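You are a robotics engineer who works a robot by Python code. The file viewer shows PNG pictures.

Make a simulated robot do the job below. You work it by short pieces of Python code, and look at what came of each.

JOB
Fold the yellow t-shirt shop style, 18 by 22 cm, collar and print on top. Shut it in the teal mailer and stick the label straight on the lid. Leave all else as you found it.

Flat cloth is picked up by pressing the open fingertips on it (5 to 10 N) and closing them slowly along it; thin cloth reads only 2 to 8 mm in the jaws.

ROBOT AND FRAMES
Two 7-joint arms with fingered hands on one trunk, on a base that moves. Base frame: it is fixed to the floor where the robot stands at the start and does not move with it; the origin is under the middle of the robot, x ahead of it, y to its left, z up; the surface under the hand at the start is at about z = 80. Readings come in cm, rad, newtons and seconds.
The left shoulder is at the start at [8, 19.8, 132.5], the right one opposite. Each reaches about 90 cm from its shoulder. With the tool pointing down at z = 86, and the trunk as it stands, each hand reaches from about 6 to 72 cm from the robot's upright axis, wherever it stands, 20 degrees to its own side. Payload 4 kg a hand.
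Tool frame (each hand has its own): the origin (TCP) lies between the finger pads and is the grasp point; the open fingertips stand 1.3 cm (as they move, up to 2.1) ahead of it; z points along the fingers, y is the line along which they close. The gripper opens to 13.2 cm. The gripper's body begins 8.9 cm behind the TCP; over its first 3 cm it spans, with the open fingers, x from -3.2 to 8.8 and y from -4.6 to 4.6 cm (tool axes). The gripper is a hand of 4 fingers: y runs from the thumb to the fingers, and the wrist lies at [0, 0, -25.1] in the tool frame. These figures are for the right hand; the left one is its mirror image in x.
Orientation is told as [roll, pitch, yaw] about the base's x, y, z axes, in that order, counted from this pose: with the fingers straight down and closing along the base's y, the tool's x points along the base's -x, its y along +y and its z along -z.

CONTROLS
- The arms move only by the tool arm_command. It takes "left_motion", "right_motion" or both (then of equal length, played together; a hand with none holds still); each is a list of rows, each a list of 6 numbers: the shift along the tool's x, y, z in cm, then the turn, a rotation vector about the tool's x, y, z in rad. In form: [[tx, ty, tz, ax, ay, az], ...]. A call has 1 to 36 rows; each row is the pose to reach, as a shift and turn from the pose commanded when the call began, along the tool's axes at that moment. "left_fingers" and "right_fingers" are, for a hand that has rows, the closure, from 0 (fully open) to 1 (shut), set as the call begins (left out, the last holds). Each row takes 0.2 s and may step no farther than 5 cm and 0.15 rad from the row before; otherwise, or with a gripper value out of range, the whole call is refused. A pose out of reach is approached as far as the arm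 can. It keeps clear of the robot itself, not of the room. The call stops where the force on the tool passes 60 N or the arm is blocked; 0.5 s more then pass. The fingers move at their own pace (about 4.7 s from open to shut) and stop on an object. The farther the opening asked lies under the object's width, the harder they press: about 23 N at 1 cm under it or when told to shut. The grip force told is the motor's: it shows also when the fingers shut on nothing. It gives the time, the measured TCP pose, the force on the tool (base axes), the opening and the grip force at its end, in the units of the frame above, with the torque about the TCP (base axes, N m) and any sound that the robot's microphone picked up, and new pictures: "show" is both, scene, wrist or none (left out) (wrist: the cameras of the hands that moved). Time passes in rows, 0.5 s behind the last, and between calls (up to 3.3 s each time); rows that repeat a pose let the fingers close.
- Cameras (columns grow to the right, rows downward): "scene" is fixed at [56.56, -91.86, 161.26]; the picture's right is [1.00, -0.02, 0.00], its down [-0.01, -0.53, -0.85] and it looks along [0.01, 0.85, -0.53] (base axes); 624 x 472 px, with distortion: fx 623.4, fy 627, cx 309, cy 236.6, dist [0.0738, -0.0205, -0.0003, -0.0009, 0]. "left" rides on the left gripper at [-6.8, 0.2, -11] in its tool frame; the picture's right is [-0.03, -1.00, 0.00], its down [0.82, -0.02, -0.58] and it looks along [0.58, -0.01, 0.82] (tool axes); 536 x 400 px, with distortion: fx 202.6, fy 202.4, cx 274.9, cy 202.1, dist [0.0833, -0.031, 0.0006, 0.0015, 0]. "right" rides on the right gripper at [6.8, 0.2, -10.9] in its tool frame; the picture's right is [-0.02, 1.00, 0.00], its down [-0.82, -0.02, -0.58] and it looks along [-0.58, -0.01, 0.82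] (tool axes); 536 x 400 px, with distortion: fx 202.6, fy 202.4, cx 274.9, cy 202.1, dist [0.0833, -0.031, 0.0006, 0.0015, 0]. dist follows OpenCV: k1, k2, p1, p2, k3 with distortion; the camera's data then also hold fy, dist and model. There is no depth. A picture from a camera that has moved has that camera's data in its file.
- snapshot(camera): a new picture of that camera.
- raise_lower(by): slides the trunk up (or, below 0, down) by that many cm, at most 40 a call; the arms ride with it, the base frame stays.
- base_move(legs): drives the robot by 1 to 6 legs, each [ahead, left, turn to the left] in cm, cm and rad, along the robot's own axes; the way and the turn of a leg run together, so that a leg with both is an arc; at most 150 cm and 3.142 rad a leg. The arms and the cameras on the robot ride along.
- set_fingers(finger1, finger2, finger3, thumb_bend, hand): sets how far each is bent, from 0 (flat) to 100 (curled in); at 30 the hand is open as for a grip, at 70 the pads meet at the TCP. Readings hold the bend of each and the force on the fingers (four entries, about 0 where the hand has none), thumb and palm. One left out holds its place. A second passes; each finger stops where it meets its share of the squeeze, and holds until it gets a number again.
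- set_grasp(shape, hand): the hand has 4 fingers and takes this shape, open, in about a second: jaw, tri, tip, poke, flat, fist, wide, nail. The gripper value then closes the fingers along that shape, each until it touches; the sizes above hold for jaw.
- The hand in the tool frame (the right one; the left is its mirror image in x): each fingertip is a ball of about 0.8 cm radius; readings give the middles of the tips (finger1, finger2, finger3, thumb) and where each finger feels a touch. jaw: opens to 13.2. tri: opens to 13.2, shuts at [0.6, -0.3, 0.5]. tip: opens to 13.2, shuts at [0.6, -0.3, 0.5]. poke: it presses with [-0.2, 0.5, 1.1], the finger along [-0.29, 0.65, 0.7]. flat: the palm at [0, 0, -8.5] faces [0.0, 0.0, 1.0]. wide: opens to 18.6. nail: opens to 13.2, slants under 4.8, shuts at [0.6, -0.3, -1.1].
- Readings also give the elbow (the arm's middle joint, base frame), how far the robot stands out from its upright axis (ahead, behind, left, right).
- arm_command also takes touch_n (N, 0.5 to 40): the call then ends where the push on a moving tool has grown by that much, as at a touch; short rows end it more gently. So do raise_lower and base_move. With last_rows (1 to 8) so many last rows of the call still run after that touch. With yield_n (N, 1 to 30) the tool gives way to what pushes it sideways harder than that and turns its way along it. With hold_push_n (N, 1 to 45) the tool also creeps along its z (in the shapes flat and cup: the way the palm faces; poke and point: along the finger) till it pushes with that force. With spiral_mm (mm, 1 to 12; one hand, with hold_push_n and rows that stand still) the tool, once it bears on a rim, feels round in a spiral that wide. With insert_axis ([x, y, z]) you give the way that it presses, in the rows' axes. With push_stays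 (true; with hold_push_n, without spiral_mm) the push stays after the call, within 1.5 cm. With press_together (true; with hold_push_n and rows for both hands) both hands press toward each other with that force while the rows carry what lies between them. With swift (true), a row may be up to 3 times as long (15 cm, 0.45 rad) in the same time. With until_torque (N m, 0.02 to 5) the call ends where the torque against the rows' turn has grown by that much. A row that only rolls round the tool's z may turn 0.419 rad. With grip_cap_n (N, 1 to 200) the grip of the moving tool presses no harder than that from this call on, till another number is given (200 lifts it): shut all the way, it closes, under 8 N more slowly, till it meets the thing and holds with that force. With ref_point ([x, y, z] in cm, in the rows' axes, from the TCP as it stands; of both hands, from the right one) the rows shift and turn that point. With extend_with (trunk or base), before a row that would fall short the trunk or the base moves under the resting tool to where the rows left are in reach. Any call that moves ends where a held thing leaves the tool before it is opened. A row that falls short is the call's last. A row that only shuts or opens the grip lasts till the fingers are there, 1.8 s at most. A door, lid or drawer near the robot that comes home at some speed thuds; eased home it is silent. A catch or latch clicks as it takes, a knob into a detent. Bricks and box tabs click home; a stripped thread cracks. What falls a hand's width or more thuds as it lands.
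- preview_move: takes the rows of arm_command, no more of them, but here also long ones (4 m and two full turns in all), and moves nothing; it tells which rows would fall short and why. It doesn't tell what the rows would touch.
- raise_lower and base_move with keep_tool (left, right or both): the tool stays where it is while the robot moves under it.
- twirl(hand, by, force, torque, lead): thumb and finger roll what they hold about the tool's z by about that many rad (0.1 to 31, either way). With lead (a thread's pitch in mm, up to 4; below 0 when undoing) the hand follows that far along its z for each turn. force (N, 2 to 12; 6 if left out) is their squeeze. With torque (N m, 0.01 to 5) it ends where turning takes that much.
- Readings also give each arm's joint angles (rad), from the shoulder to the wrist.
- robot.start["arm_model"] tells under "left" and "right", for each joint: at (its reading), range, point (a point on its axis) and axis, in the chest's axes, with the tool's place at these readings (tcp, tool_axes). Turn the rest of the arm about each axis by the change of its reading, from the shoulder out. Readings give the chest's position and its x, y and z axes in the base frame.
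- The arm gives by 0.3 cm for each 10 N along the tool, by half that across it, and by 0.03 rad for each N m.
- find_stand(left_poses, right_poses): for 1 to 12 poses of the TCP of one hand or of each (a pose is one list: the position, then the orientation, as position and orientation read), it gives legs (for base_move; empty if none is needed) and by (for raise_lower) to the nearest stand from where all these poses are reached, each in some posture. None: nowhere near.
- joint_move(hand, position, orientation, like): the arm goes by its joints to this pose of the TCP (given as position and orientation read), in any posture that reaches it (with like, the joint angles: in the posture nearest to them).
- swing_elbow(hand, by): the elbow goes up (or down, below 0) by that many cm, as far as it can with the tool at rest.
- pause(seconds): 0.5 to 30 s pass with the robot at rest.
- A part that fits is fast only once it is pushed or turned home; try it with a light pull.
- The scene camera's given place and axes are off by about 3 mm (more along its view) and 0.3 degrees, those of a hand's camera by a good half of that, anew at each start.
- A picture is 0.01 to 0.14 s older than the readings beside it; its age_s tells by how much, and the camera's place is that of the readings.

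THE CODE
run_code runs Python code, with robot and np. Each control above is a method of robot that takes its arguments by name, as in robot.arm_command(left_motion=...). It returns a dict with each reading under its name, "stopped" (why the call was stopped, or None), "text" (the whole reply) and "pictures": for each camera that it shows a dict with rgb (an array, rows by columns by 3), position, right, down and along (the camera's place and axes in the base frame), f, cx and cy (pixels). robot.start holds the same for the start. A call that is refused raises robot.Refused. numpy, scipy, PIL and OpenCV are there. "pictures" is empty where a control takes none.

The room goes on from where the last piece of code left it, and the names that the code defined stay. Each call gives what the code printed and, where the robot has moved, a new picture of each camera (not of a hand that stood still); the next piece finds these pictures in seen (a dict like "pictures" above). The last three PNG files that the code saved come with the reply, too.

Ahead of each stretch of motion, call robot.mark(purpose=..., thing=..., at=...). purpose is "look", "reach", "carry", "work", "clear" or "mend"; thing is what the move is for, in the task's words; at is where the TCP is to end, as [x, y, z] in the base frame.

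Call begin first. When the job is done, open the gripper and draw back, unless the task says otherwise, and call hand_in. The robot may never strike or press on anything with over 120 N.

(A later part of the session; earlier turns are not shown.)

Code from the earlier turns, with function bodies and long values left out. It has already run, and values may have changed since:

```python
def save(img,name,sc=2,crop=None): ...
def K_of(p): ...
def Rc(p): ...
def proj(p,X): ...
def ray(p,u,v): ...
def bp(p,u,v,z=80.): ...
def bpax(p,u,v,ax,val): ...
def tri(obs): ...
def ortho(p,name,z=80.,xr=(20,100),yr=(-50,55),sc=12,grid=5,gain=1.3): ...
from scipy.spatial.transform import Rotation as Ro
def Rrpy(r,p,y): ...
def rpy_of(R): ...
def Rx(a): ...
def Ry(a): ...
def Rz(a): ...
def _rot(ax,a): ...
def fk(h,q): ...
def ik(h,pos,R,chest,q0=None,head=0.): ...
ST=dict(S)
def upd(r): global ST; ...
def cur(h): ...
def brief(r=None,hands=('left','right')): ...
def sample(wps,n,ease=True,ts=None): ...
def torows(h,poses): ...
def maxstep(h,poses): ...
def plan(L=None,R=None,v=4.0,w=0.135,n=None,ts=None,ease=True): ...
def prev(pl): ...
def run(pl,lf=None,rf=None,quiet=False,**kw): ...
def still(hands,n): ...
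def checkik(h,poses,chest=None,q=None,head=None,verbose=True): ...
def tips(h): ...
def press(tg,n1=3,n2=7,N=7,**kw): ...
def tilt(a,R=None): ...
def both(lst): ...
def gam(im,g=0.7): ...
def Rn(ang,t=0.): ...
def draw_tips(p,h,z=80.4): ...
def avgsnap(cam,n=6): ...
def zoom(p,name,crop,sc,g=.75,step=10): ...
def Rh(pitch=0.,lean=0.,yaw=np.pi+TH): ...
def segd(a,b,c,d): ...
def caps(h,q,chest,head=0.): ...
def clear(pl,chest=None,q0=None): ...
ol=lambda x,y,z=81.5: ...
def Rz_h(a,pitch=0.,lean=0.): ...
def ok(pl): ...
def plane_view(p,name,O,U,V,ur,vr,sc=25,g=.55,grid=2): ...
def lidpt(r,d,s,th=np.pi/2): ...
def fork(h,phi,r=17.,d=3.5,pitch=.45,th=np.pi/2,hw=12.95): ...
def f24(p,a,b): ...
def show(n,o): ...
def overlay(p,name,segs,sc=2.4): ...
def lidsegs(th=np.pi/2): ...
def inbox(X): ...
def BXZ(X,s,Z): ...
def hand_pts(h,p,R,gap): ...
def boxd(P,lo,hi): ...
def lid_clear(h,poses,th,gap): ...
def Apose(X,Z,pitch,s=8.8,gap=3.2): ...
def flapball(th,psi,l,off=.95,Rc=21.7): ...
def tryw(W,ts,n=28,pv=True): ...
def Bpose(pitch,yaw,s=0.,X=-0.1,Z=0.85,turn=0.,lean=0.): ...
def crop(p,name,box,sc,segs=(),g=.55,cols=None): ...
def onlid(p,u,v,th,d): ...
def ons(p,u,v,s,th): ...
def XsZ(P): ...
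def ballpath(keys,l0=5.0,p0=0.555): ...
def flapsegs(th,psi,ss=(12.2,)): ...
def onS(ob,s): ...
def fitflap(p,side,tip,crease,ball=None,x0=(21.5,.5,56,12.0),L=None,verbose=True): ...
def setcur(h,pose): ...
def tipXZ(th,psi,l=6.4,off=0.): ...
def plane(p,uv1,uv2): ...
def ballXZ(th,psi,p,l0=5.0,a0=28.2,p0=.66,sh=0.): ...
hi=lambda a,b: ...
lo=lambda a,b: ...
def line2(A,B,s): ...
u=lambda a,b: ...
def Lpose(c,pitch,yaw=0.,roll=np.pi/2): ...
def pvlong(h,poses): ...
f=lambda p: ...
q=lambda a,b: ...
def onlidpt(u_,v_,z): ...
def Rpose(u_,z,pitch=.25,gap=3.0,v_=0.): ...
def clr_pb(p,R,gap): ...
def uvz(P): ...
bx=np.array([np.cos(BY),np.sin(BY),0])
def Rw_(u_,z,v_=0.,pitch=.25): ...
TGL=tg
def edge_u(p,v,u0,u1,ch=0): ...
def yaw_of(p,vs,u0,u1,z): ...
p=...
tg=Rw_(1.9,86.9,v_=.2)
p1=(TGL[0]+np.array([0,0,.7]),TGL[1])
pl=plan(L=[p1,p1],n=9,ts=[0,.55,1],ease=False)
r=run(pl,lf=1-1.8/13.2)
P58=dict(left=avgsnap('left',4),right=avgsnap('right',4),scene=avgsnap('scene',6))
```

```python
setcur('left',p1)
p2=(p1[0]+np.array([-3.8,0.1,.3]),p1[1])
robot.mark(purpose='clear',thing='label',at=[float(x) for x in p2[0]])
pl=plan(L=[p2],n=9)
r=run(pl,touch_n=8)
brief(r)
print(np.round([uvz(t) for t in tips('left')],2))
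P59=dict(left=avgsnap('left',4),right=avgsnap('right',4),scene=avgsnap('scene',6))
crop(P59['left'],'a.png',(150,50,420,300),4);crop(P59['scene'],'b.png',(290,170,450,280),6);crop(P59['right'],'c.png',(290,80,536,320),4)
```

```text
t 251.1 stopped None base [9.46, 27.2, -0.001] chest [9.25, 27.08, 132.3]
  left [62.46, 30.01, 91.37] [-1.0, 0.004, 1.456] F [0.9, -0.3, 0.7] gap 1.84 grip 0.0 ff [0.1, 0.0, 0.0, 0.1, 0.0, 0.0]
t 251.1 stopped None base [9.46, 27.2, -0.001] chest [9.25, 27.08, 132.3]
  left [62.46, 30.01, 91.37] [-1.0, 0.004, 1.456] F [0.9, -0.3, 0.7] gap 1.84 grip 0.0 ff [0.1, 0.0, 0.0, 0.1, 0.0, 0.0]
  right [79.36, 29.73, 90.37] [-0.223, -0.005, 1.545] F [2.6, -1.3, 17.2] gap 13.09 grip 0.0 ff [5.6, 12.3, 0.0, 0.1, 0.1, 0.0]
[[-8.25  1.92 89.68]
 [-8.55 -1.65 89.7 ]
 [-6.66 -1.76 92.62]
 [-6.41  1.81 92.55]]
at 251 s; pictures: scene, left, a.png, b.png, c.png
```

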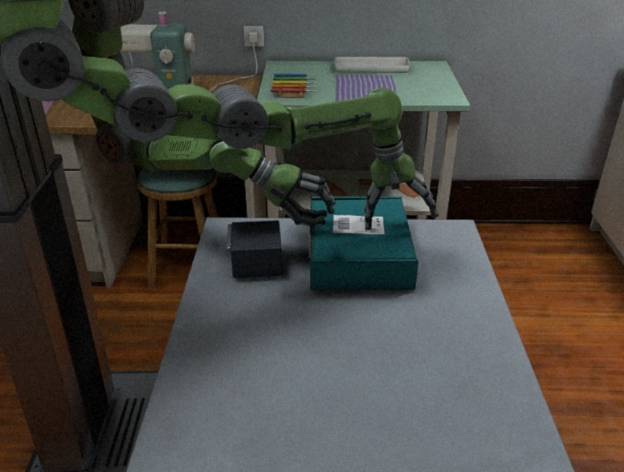

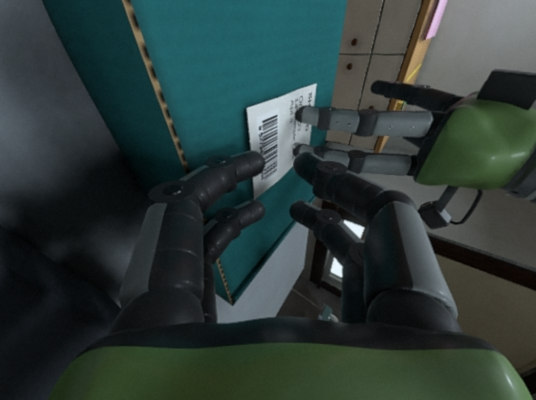

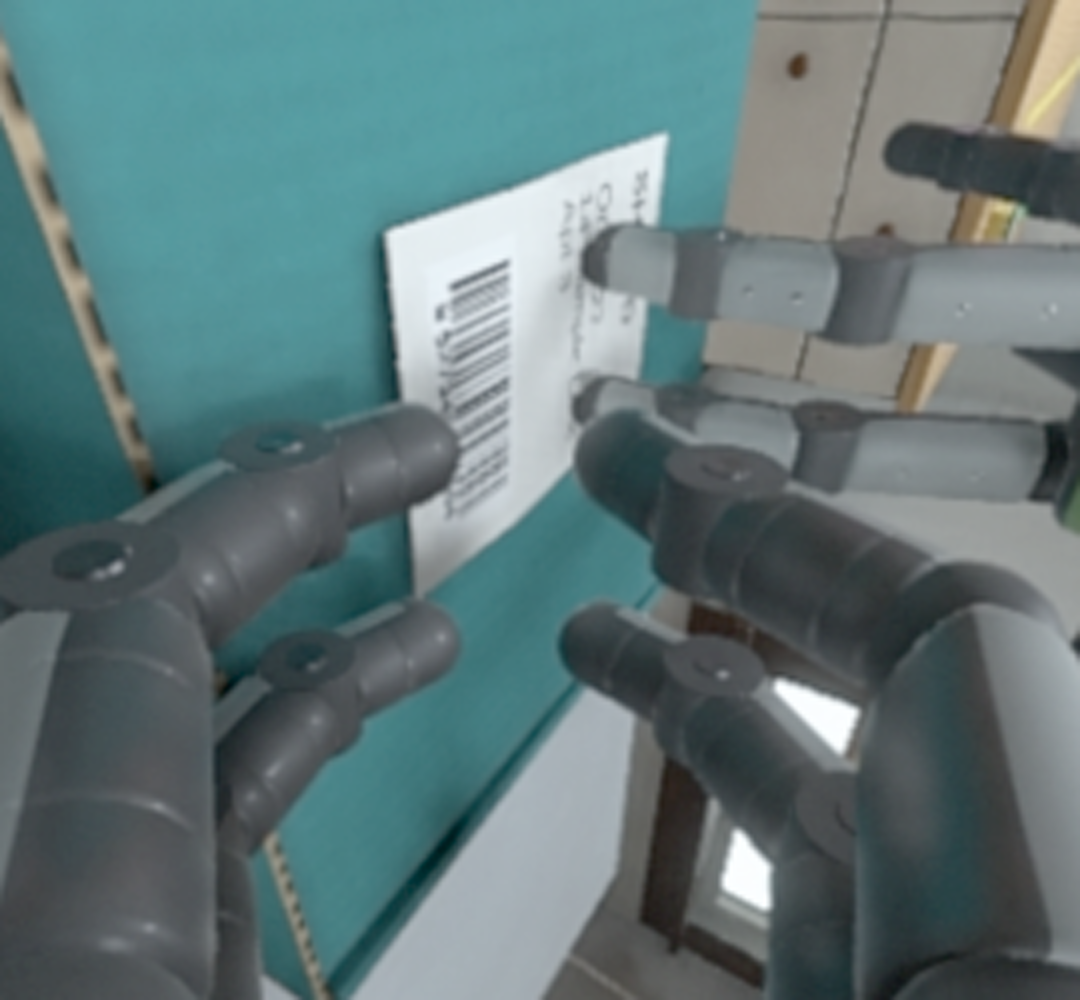

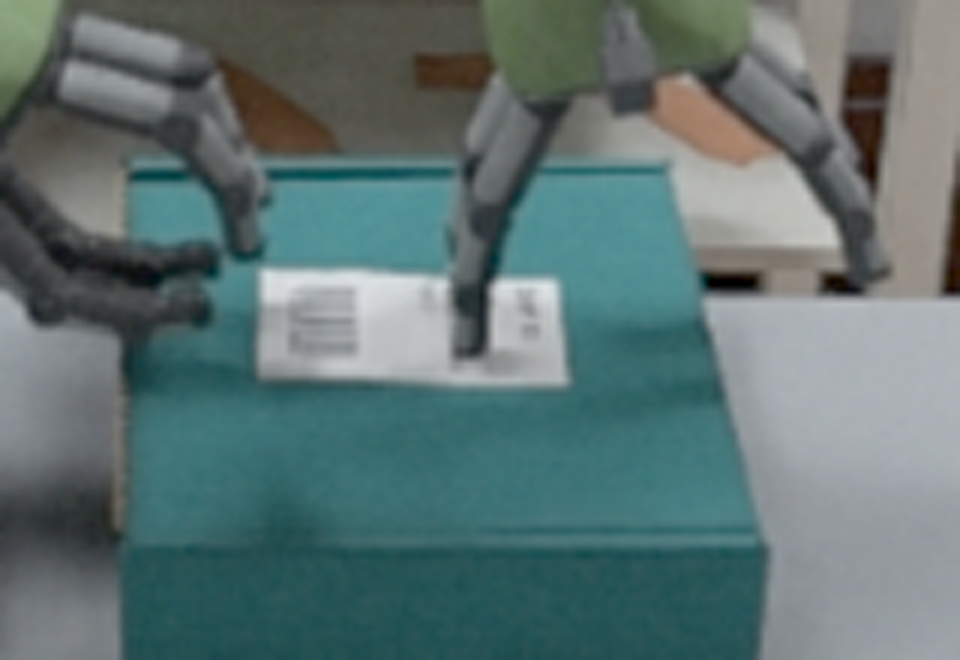

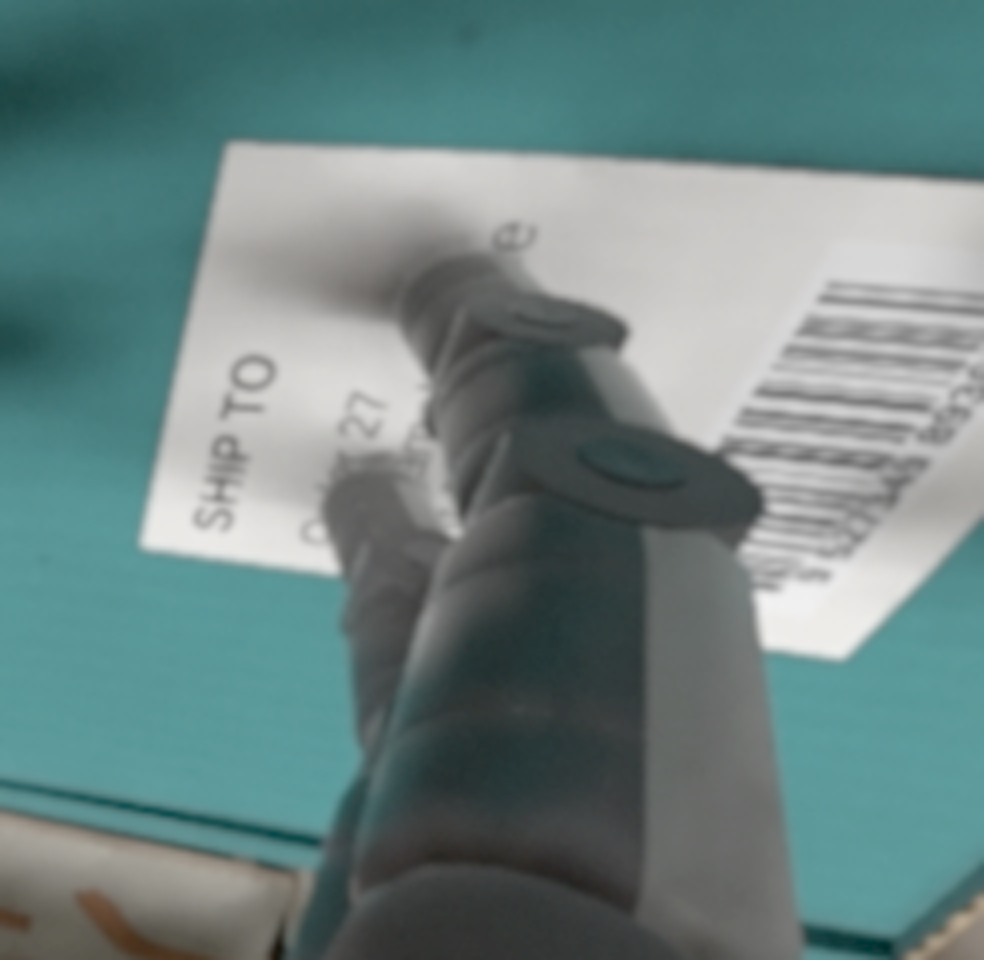

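```python
def La(u_,z,v_=.3,pitch=.6,gap=0.,yaw=-.1):
    R=Lpose([0,0,0],pitch,yaw)[1]
    return onlidpt(u_,v_,z)-R@np.array([0,.8+gap/2,.5]),R
setcur('left',p2)
for pit in (.45,.55,.65,.75):
    a=La(-1.8,88.2,pitch=pit,yaw=-.06)
    pl=plan(L=[La(-3.5,90.8,pitch=pit+.1,yaw=-.08),La(-1.8,89.2,pitch=pit,yaw=-.06),a,La(-5,88.2,pitch=pit,yaw=-.06)],R=[cur('right')],n=8)
    print(pit,a[0],ok({'left':pl['left']}),clr_pb(a[0],a[1],0))
    clear(pl)
```

```text
8 rows: left hand would fall short: row 6, 7, 8 (row 6: the arm would meet the other arm; short by 2.5 cm and 0.07 rad; the last pose is in reach with the trunk moved by 5.0 cm; with extend_with the robot looks for a place from which the rows are in reach)
left fingertips at the last pose, as now bent (base frame): [[64.6, 32.0, 87.8], [64.4, 28.4, 87.8], [67.5, 28.2, 89.3], [67.7, 31.8, 89.3]]
0.45 [69.06 30.01 89.  ] False -0.24999999999999145
left err [0. 0. 0. 0. 0. 0. 0. 0.] qend [-0.4  -0.11  0.76  1.28  2.43  1.81 -0.25]
right err [0. 0. 0. 0. 0. 0. 0. 0.] qend [-0.38  0.97  0.12  0.49  2.57  1.64 -0.08]
clear [ 6.5  4.5  1.9 -0.5 -1.8 -2.  -1.4 -1.6]
8 rows: left hand would fall short: row 6, 7 (row 6: the arm would meet the other arm; short by 1.7 cm and 0.035 rad; another posture of the arm reaches the last pose; with extend_with the robot looks for a place from which the rows are in reach)
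left fingertips at the last pose, as now bent (base frame): [[64.7, 32.0, 87.7], [64.5, 28.4, 87.7], [67.4, 28.2, 89.5], [67.6, 31.8, 89.5]]
0.55 [68.98 30.01 89.04] False -0.24999999999999145
left err [0. 0. 0. 0. 0. 0. 0. 0.] qend [-0.42 -0.18  0.73  1.36  2.44  1.68 -0.16]
right err [0. 0. 0. 0. 0. 0. 0. 0.] qend [-0.38  0.97  0.12  0.49  2.57  1.64 -0.08]
clear [ 6.5  4.7  2.2 -0.1 -1.5 -1.  -1.1 -0.9]
8 rows: every row is in reach
left fingertips at the last pose, as now bent (base frame): [[64.7, 32.0, 87.7], [64.5, 28.4, 87.7], [67.2, 28.2, 89.7], [67.4, 31.8, 89.7]]
0.65 [68.9  30.02 89.08] True -0.24999999999999145
left err [0. 0. 0. 0. 0. 0. 0. 0.] qend [-0.44 -0.23  0.7   1.44  2.45  1.54 -0.08]
right err [0. 0. 0. 0. 0. 0. 0. 0.] qend [-0.38  0.97  0.12  0.49  2.57  1.64 -0.08]
clear [ 6.5  4.7  2.4  0.3 -0.8 -0.3  0.1  0.5]
8 rows: every row is in reach
left fingertips at the last pose, as now bent (base frame): [[64.8, 32.0, 87.6], [64.6, 28.4, 87.6], [67.1, 28.2, 89.9], [67.3, 31.8, 89.9]]
0.75 [68.81 30.02 89.11] True -0.24999999999999145
left err [0. 0. 0. 0. 0. 0. 0. 0.] qend [-0.46 -0.28  0.65  1.5   2.45  1.4   0.02]
right err [0. 0. 0. 0. 0. 0. 0. 0.] qend [-0.38  0.97  0.12  0.49  2.57  1.64 -0.08]
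clear [6.3 4.9 2.9 1.1 0.7 1.2 1.7 2.2]
at 251 s; pictures: scene
```

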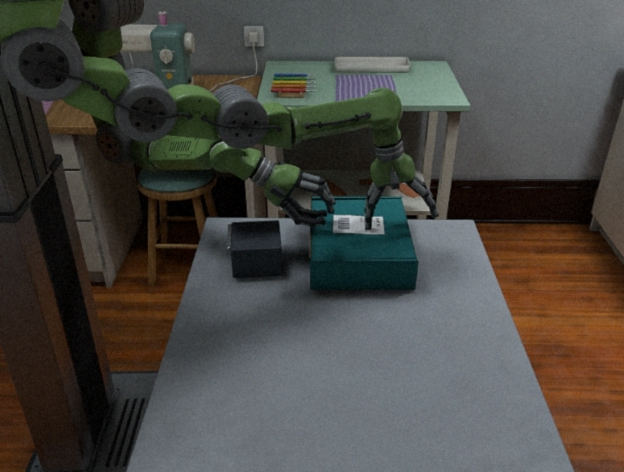

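```python
for pit in (.6,.65,.7,.75,.8):
    a=La(-1.8,88.2,pitch=pit,yaw=-.06)
    P,rad=hand_pts('left',a[0],a[1],0.)
    U=np.array([uvz(x) for x in P])
    far=np.linalg.norm(U-np.array([-1.8,0,88.2])*[1,0,1]-U*[0,1,0],axis=1)>1.8
    low=(U[:,2]-rad)
    print(pit,'lowest non-tip',np.round(low[far].min(),2),U[far][low[far].argmin()],'foremost',np.round((U[:,0]+rad).max(),2),U[(U[:,0]+rad).argmax()])
pr,Rr=cur('right'); P,rad=hand_pts('right',pr,Rr,13.1); U=np.array([uvz(x) for x in P]); k=(U[:,0]-rad).argsort()[:8]; print(U[k],rad[k])
```

```text
0.6 lowest non-tip 87.86 [-3.62  2.16 88.91] foremost 0.66 [-0.39  2.05 92.15]
0.65 lowest non-tip 87.76 [-3.66  2.16 88.81] foremost 0.54 [-0.51  2.06 90.17]
0.7 lowest non-tip 87.67 [-3.69  2.16 88.72] foremost 0.44 [-0.61  2.06 90.23]
0.75 lowest non-tip 87.57 [-3.71  2.16 88.62] foremost 0.34 [-0.71  2.06 90.29]
0.8 lowest non-tip 87.47 [-3.73  2.16 88.52] foremost 0.23 [-0.82  2.07 90.34]
[[-0.23  2.06 93.21]
 [-0.23 -1.54 93.19]
 [ 0.18 -1.54 92.31]
 [ 0.18  2.06 92.32]
 [ 0.57  2.07 91.46]
 [ 0.57 -1.53 91.45]
 [ 0.96  2.07 90.61]
 [ 0.97 -1.53 90.59]] [1.05 1.05 1.05 1.05 1.05 1.05 1.05 1.05]
at 251 s; pictures: none, as the robot has not moved
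```

```python
PT=.72
A=lambda u_,z,v_=.4,pitch=PT: La(u_,z,v_=v_,pitch=pitch,yaw=-.04)
setcur('left',p2)
tg=A(-2.1,88.9)
robot.mark(purpose='reach',thing='label',at=[float(x) for x in A(-2.1,88.15)[0]])
pl=plan(L=[A(-5.2,90.6,pitch=.84),A(-2.7,90.0,pitch=.74),tg],n=7)
print(ok(pl))
r=run(pl,lf=1.0)
print(np.round([uvz(t) for t in tips('left')],2))
setcur('left',tg)
robot.mark(purpose='work',thing='label',at=[float(x) for x in A(-2.1,88.15)[0]])
pl=plan(L=[A(-2.1,87.5)],n=5,ease=False)
r=run(pl,touch_n=11)
brief(r)
print(np.round([uvz(t) for t in tips('left')],2))
```

```text
7 rows: every row is in reach
left fingertips at the last pose, as now bent (base frame): [[67.6, 32.0, 88.3], [67.5, 28.4, 88.3], [70.0, 28.3, 90.6], [70.2, 31.9, 90.6]]
True
t 253.0 stopped None base [9.46, 27.2, -0.001] chest [9.35, 27.1, 132.3]
  left [68.56, 30.21, 89.87] [-0.723, 0.002, 1.532] F [0.8, 1.6, 0.6] gap 0.0 grip 9.0 ff [0.1, 0.1, 0.0, 0.0, 0.0, 0.0]
[[-1.88  2.3  89.19]
 [-2.05 -1.38 88.99]
 [-1.26 -1.3  89.7 ]
 [-0.97  2.33 89.93]]
t 254.5 stopped None base [9.46, 27.2, -0.001] chest [9.16, 27.11, 132.31]
  left [68.46, 30.13, 88.98] [-0.723, 0.007, 1.529] F [-1.8, -0.4, 10.8] gap 0.0 grip 8.8 ff [1.9, 8.7, 0.0, 0.1, 0.0, 0.0]
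t 254.5 stopped None base [9.46, 27.2, -0.001] chest [9.16, 27.11, 132.31]
  left [68.46, 30.13, 88.98] [-0.723, 0.007, 1.529] F [-1.8, -0.4, 10.8] gap 0.0 grip 8.8 ff [1.9, 8.7, 0.0, 0.1, 0.0, 0.0]
  right [79.4, 29.75, 90.41] [-0.232, 0.0, 1.546] F [4.2, -0.2, 16.3] gap 13.09 grip 0.0 ff [14.9, 1.6, 0.0, 0.1, 0.1, 0.1]
[[-1.83  2.15 88.34]
 [-2.   -1.38 88.32]
 [-1.21 -1.44 88.91]
 [-1.06  2.25 89.03]]
at 254 s; pictures: scene, left
```

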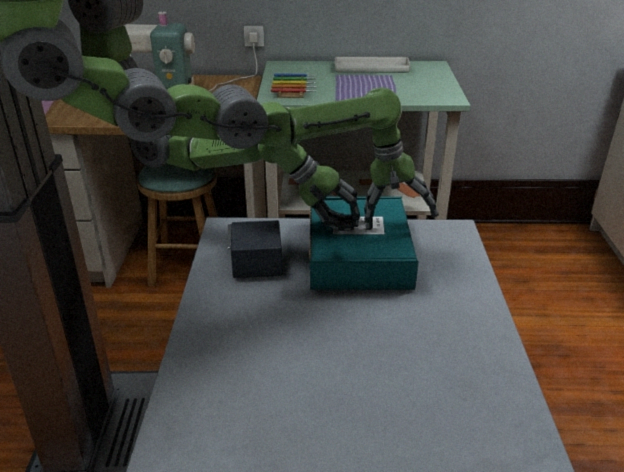

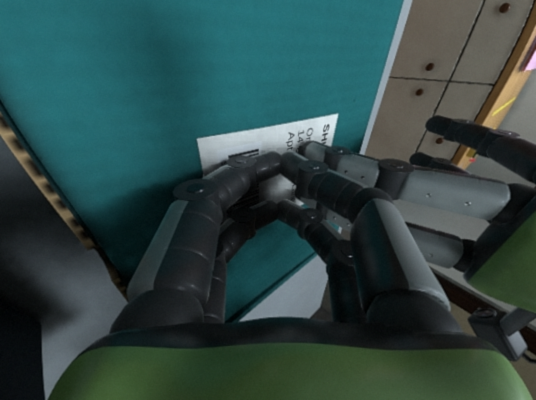

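```python
def At(u_,z,v_=.4,pitch=PT,tilt=-.03):
    R=Ro.from_rotvec(tilt*bx).as_matrix()@Lpose([0,0,0],pitch,-.04)[1]
    return onlidpt(u_,v_,z)-R@np.array([0,.8,.5]),R
setcur('left',A(-2.1,87.5))
tgA=At(-5.2,87.35)
robot.mark(purpose='work',thing='label',at=[float(x) for x in tgA[0]])
pl=plan(L=[At(-2.8,87.44,tilt=-.025),tgA],n=8)
r=run(pl)
brief(r)
print(np.round([uvz(t) for t in tips('left')],2)); print(np.round([uvz(t) for t in tips('right')],2))
P60=dict(left=avgsnap('left',4),right=avgsnap('right',4),scene=avgsnap('scene',6))
crop(P60['left'],'a.png',(150,50,420,300),4);crop(P60['scene'],'b.png',(290,170,450,280),6);crop(P60['right'],'c.png',(290,80,536,320),4)
```

```text
t 256.6 stopped None base [9.46, 27.2, -0.001] chest [9.26, 27.04, 132.3]
  left [65.61, 30.19, 88.83] [-0.726, 0.035, 1.531] F [3.1, -0.3, 7.5] gap 0.0 grip 9.1 ff [3.6, 2.8, 0.0, 0.0, 0.0, 0.1]
t 256.6 stopped None base [9.46, 27.2, -0.001] chest [9.26, 27.04, 132.3]
  left [65.61, 30.19, 88.83] [-0.726, 0.035, 1.531] F [3.1, -0.3, 7.5] gap 0.0 grip 9.1 ff [3.6, 2.8, 0.0, 0.0, 0.0, 0.1]
  right [79.4, 29.71, 90.37] [-0.227, -0.007, 1.545] F [3.6, -1.0, 15.8] gap 13.09 grip 0.0 ff [0.1, 16.8, 0.0, 0.0, 0.0, 0.0]
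[[-4.57  2.17 88.19]
 [-4.85 -1.42 88.22]
 [-3.99 -1.35 88.98]
 [-3.84  2.3  88.82]]
[[ 1.47 -1.55 88.26]
 [ 2.04  2.03 88.19]
 [16.38  2.05 91.54]
 [16.29 -1.55 91.55]]
at 257 s; pictures: scene, left, a.png, b.png, c.png
```

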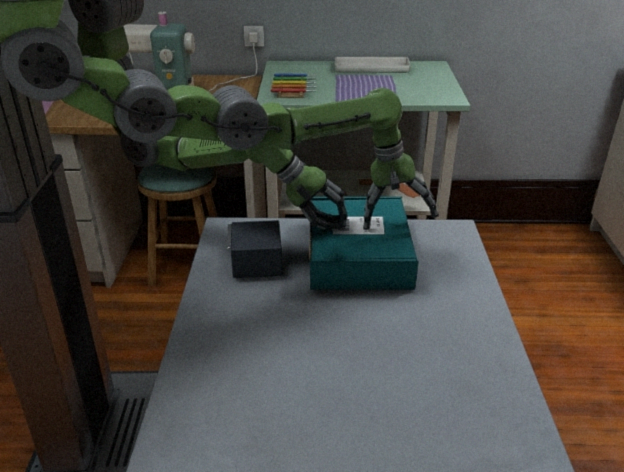

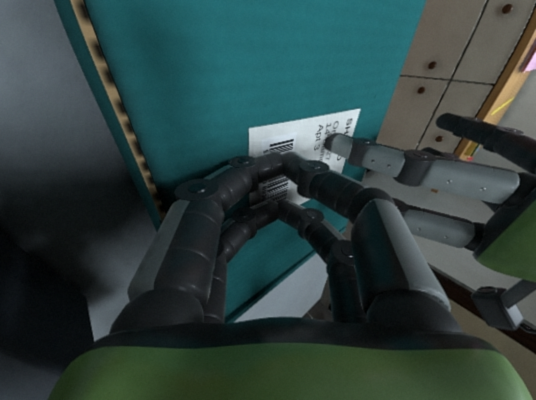

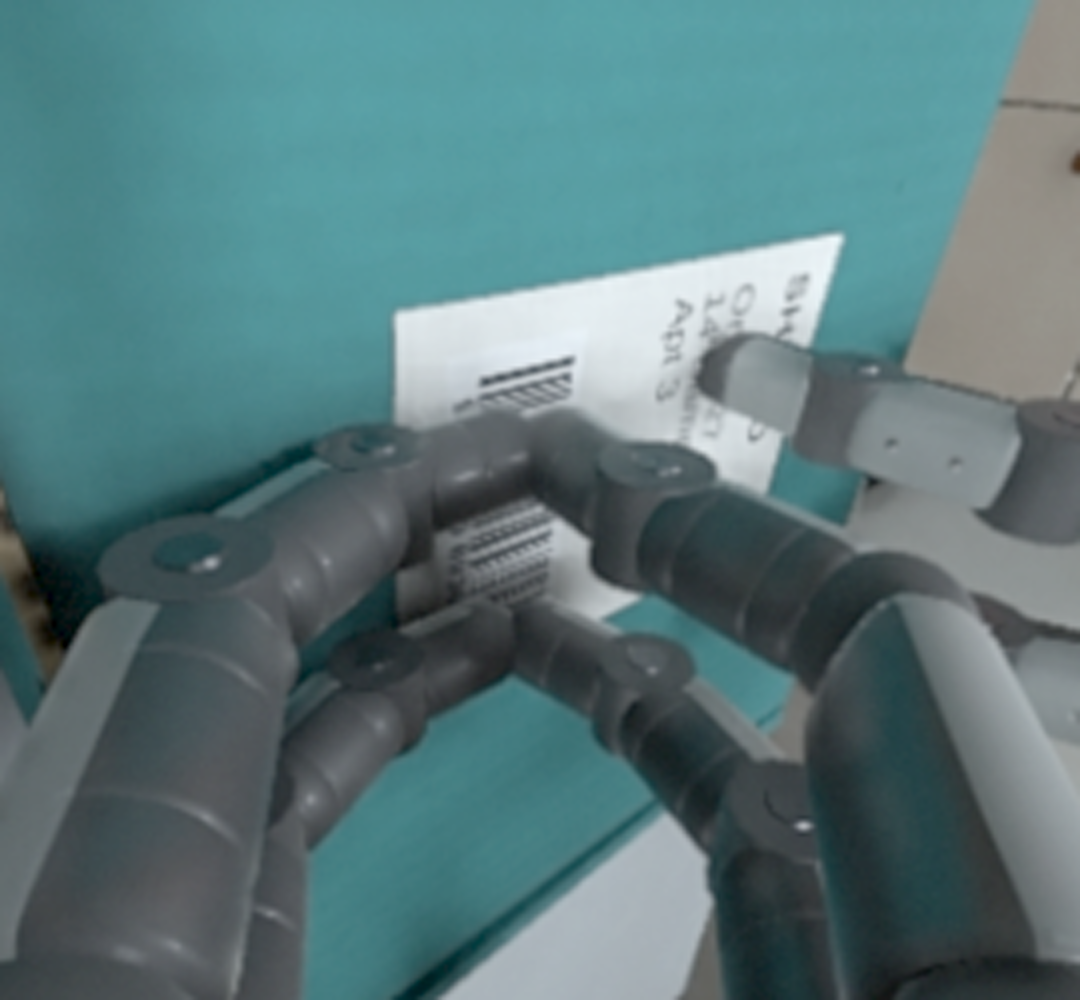

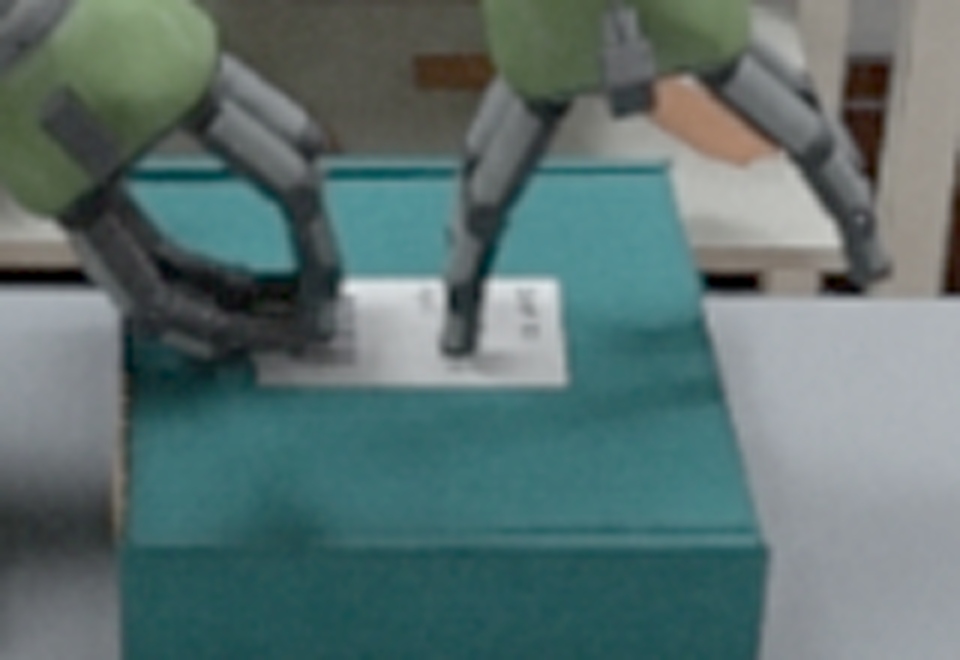

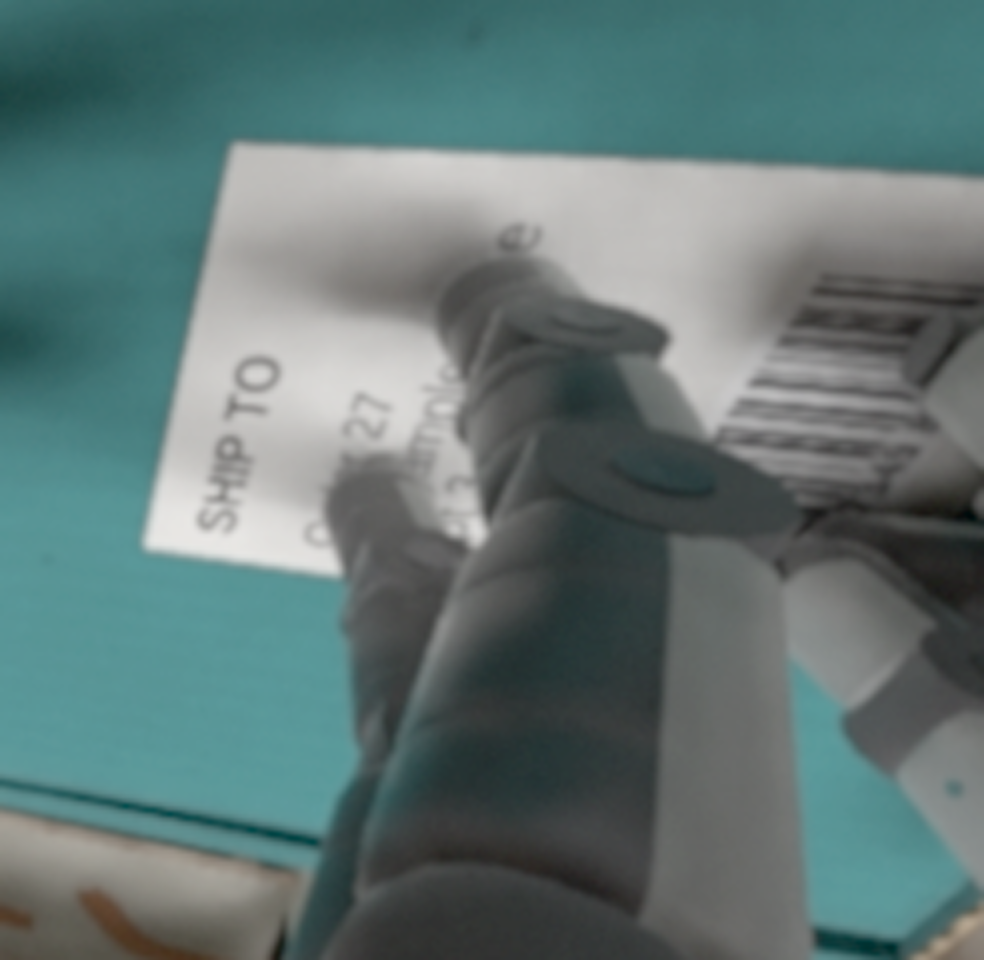

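```python
setcur('left',tgA); setcur('right',Rw_(1.9,86.9,v_=.2))
tgA2=At(-5.2,86.95)
tgB=Rw_(5.3,87.1,v_=.2)
robot.mark(purpose='work',thing='label',at=[float(x) for x in tgB[0]])
pl=plan(L=[tgA2,tgA2],R=[Rw_(2.2,86.98,v_=.2),tgB],n=9,ts=[0,.25,1])
print(ok(pl))
r=run(pl)
print(np.round([uvz(t) for t in tips('left')],2)); print(np.round([uvz(t) for t in tips('right')],2))
P61=dict(left=avgsnap('left',4),right=avgsnap('right',4),scene=avgsnap('scene',6))
crop(P61['left'],'a.png',(150,50,420,300),4);crop(P61['scene'],'b.png',(290,170,450,280),6);crop(P61['right'],'c.png',(290,80,536,320),4)
```

```text
9 rows: right hand would fall short: row 7, 8, 9 (row 7: the arm is stretched; short by 0.5 cm and 0.0 rad; the last pose is in reach with the trunk moved by -5.0 cm; with extend_with the robot looks for a place from which the rows are in reach)
left fingertips at the last pose, as now bent (base frame): [[65.6, 32.0, 87.2], [65.2, 28.4, 87.3], [66.1, 28.4, 87.9], [66.4, 32.1, 87.8]]
right fingertips at the last pose, as now bent (base frame): [[75.1, 28.0, 87.1], [75.8, 31.6, 87.0], [90.1, 31.2, 90.7], [89.9, 27.6, 90.7]]
False
t 258.5 stopped None base [9.45, 27.2, -0.001] chest [9.06, 27.09, 132.22]
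  left [65.57, 30.19, 88.77] [-0.726, 0.035, 1.532] F [2.2, -0.7, 14.1] gap 0.0 grip 8.8 ff [6.3, 5.9, 0.0, 0.0, 0.0, 0.0]
  right [80.72, 29.62, 90.26] [-0.225, -0.002, 1.543] F [-6.6, 0.4, 10.7] gap 13.16 grip 0.1 ff [7.4, 5.2, 0.0, 0.0, 0.1, 0.1]
[[-4.61  2.17 88.13]
 [-4.88 -1.42 88.16]
 [-3.98 -1.41 88.82]
 [-3.8   2.19 88.8 ]]
[[ 2.94 -1.57 88.13]
 [ 2.91  2.03 88.16]
 [17.71  1.99 91.41]
 [17.73 -1.59 91.43]]
at 258 s; pictures: scene, right, a.png, b.png, c.png
```

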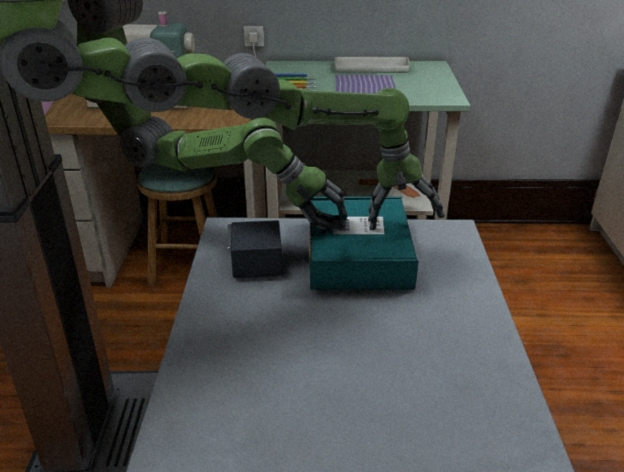

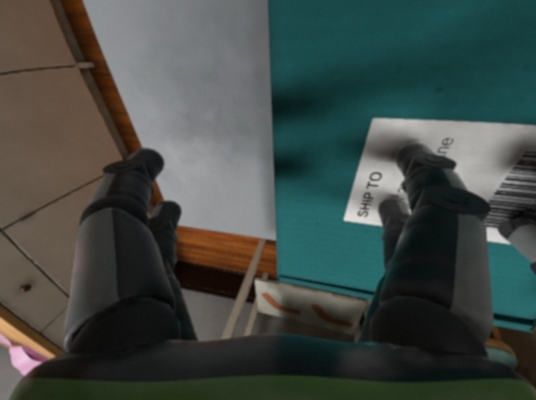

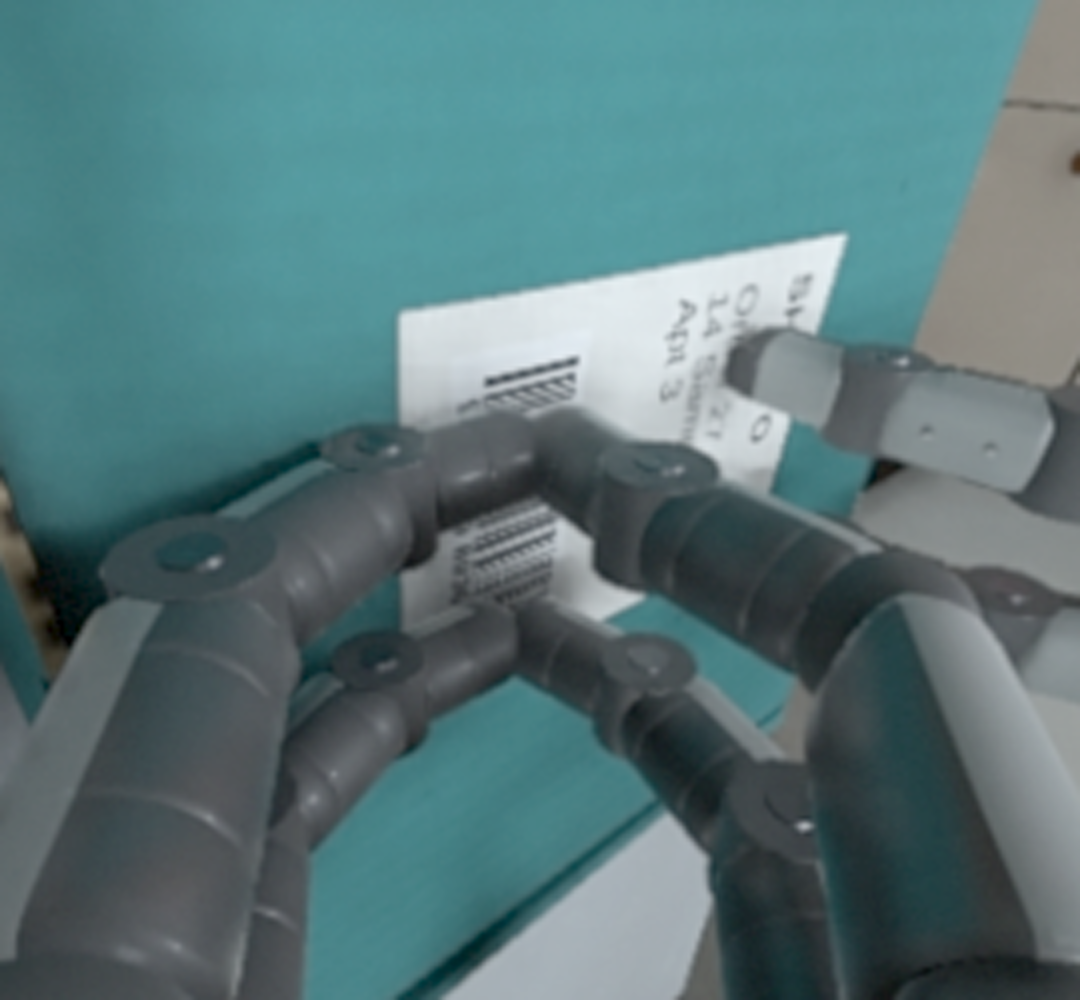

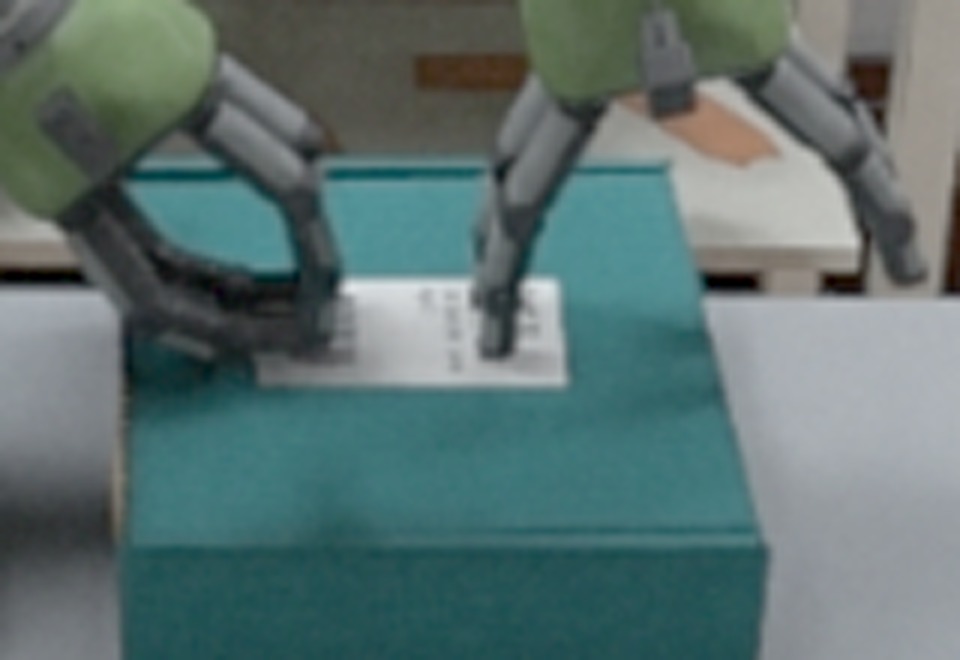

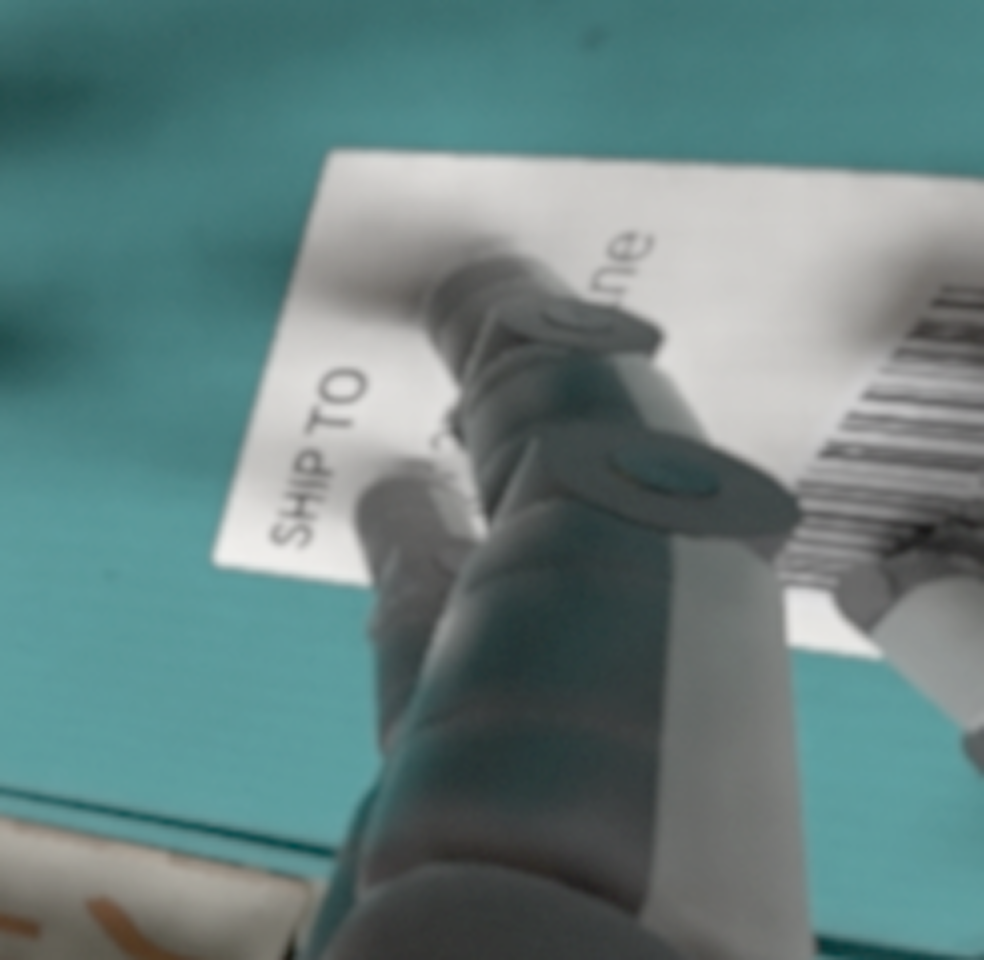

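```python
r0=robot.preview_move(right_motion=[[0,0,0,0,0,0]],left_motion=[[0,0,0,0,0,0]]); print(r0['text'])
print({k:v for k,v in r0.items() if k not in('text','pictures')})
print(ST['right_fingertips'],ST['right_joint angles'],ST['right_position'],ST['right_orientation'])
print(tips('right'),tips('left'))
pb=Rw_(3.9,87.05,v_=.2); print(pb[0]+np.array(ST['right_fingertips'])@pb[1].T)
print(tgA2[0]+np.array(ST['left_fingertips'])@tgA2[1].T)
```

```text
every row is in reach
left fingertips at the last pose, as now bent (base frame): [[65.6, 32.0, 87.2], [65.2, 28.4, 87.3], [66.2, 28.4, 87.9], [66.5, 32.1, 87.9]]
right fingertips at the last pose, as now bent (base frame): [[73.9, 28.0, 87.1], [74.0, 31.6, 87.1], [88.6, 31.2, 90.7], [88.5, 27.6, 90.7]]
{'stopped': None, 'every row is in reach': '', 'left fingertips at the last pose, as now bent (base frame)': [[65.6, 32.0, 87.2], [65.2, 28.4, 87.3], [66.2, 28.4, 87.9], [66.5, 32.1, 87.9]], 'right fingertips at the last pose, as now bent (base frame)': [[73.9, 28.0, 87.1], [74.0, 31.6, 87.1], [88.6, 31.2, 90.7], [88.5, 27.6, 90.7]]}
[[1.79, 7.71, 0.42], [-1.81, 7.74, 0.39], [-1.79, -7.41, 0.52], [1.79, -7.44, 0.5]] [-0.37, 1.29, -0.164, 0.272, 2.649, 1.408, 0.019] [80.72, 29.62, 90.26] [-0.225, -0.002, 1.543]
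[[73.25 28.04 88.13]
 [73.32 31.64 88.16]
 [88.11 31.2  91.41]
 [88.03 27.62 91.43]] [[65.8  31.98 88.13]
 [65.43 28.4  88.16]
 [66.34 28.39 88.82]
 [66.62 31.98 88.8 ]]
[[73.89 28.   87.05]
 [73.95 31.6  87.07]
 [88.65 31.19 90.69]
 [88.58 27.61 90.72]]
[[65.67 32.04 87.22]
 [65.29 28.46 87.23]
 [66.2  28.44 87.89]
 [66.49 32.04 87.88]]
at 258 s; pictures: scene
```

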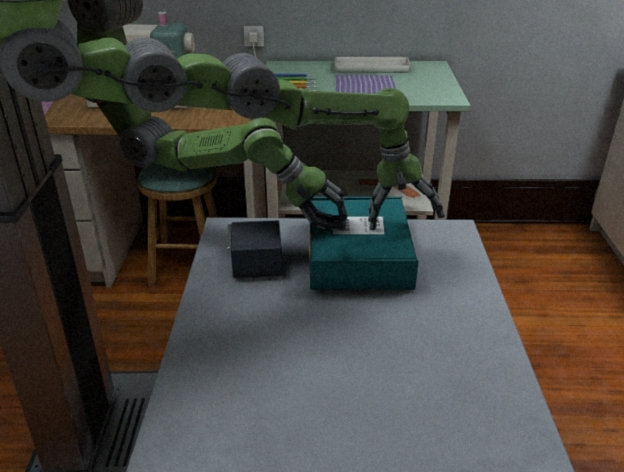

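```python
setcur('right',Rw_(3.9,87.07,v_=.2)); setcur('left',tgA2)
WB=[Rw_(6.0,87.1,v_=.3,pitch=.40),Rw_(5.3,87.15,v_=2.0,pitch=.40),Rw_(2.,87.15,v_=2.0,pitch=.33),Rw_(-1.0,87.1,v_=1.8,pitch=.27),Rw_(-.6,87.1,v_=-1.3,pitch=.27),Rw_(2.8,87.05,v_=-1.2,pitch=.33),Rw_(6.0,87.1,v_=-1.1,pitch=.40)]
pl=plan(R=WB,L=[tgA2]*7,n=30,ts=[0,3,5,8,11,14,17,20.5])
print(ok({'right':pl['right']})); Q=clear(pl)
print(np.round(Q['right'][::3],2))
```

```text
30 rows: every row is in reach
right fingertips at the last pose, as now bent (base frame): [[76.0, 26.7, 87.1], [76.1, 30.3, 87.1], [90.0, 29.9, 92.9], [89.9, 26.3, 92.9]]
True
left err [0. 0. 0. 0. 0. 0. 0. 0. 0. 0. 0. 0. 0. 0. 0. 0. 0. 0. 0. 0. 0. 0. 0. 0. 0. 0. 0. 0. 0. 0.] qend [-0.45 -0.27  0.64  1.48  2.48  1.4   0.04]
right err [0.2 0.1 0.  0.  0.  0.  0.  0.  0.  0.  0.  0.  0.  0.  0.  0.  0.  0.  0.  0.  0.  0.  0.  0.  0.  0.  0.  0.  0.  0. ] qend [-0.36  0.97 -0.05  0.71  2.55  1.5  -0.03]
clear [ 4.8  4.8  3.6  2.6  1.7  1.4  1.   0.6  0.4  0.1 -0.3 -0.6 -0.9 -1.2 -1.3 -1.3 -1.  -0.5  0.1  0.4  0.4  0.6  0.8  1.1  1.2  1.4  1.6  1.7  1.8  1.9]
[[-0.37  1.28 -0.21  0.33  2.65  1.36  0.04]
 [-0.38  1.1  -0.12  0.55  2.58  1.44  0.02]
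 [-0.4   1.04 -0.09  0.63  2.55  1.45  0.04]
 [-0.42  0.97 -0.05  0.71  2.53  1.55  0.  ]
 [-0.43  0.88  0.    0.81  2.49  1.69 -0.06]
 [-0.43  0.82  0.04  0.87  2.46  1.79 -0.11]
 [-0.39  0.77  0.07  0.93  2.46  1.83 -0.17]
 [-0.38  0.79  0.05  0.9   2.48  1.77 -0.15]
 [-0.37  0.89 -0.01  0.8   2.52  1.63 -0.09]
 [-0.36  0.95 -0.04  0.73  2.55  1.53 -0.04]]
at 258 s; pictures: scene
```

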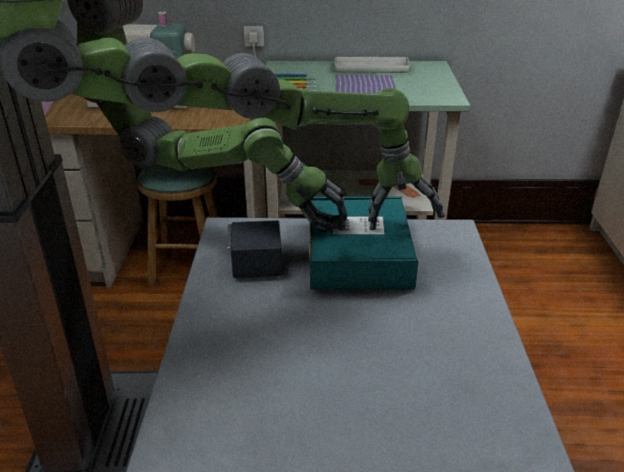

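```python
setcur('right',Rw_(3.9,87.07,v_=.2))
W1=[Rw_(5.9,87.08,v_=.3,pitch=.385),Rw_(5.5,87.08,v_=1.9,pitch=.39)]
pl=plan(R=W1,n=8,ts=[0,3,4.8])
robot.mark(purpose='work',thing='label',at=[float(x) for x in W1[-1][0]])
if ok(pl):
    r=run(pl); brief(r)
    print(np.round([uvz(t) for t in tips('left')],2)); print(np.round([uvz(t) for t in tips('right')],2))
    P62=dict(left=avgsnap('left',4),right=avgsnap('right',4),scene=avgsnap('scene',6))
    crop(P62['left'],'a.png',(150,50,420,300),4);crop(P62['scene'],'b.png',(290,170,450,280),6);crop(P62['right'],'c.png',(290,80,536,320),4)
```

```text
8 rows: every row is in reach
right fingertips at the last pose, as now bent (base frame): [[75.5, 29.7, 87.0], [75.6, 33.3, 87.0], [89.6, 32.9, 92.7], [89.5, 29.3, 92.7]]
t 260.6 stopped None base [9.47, 27.19, -0.001] chest [9.1, 27.0, 132.26]
  right [82.6, 31.02, 91.48] [-0.37, -0.003, 1.553] F [0.6, -7.0, 15.2] gap 12.99 grip 0.1 ff [3.0, 15.0, 0.1, 0.0, 0.0, 0.1]
t 260.6 stopped None base [9.47, 27.19, -0.001] chest [9.1, 27.0, 132.26]
  left [65.57, 30.18, 88.76] [-0.726, 0.033, 1.531] F [1.4, 0.9, 14.4] gap 0.0 grip 8.6 ff [6.7, 6.5, 0.0, 0.0, 0.0, 0.1]
  right [82.6, 31.02, 91.48] [-0.37, -0.003, 1.553] F [0.6, -7.0, 15.2] gap 12.99 grip 0.1 ff [3.0, 15.0, 0.1, 0.0, 0.0, 0.1]
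[[-4.61  2.16 88.12]
 [-4.84 -1.43 88.29]
 [-3.98 -1.42 88.81]
 [-3.79  2.18 88.79]]
[[ 5.88 -0.23 88.35]
 [ 5.72  3.38 88.33]
 [19.29  3.51 93.68]
 [19.19 -0.04 93.64]]
at 261 s; pictures: scene, right, a.png, b.png, c.png
```

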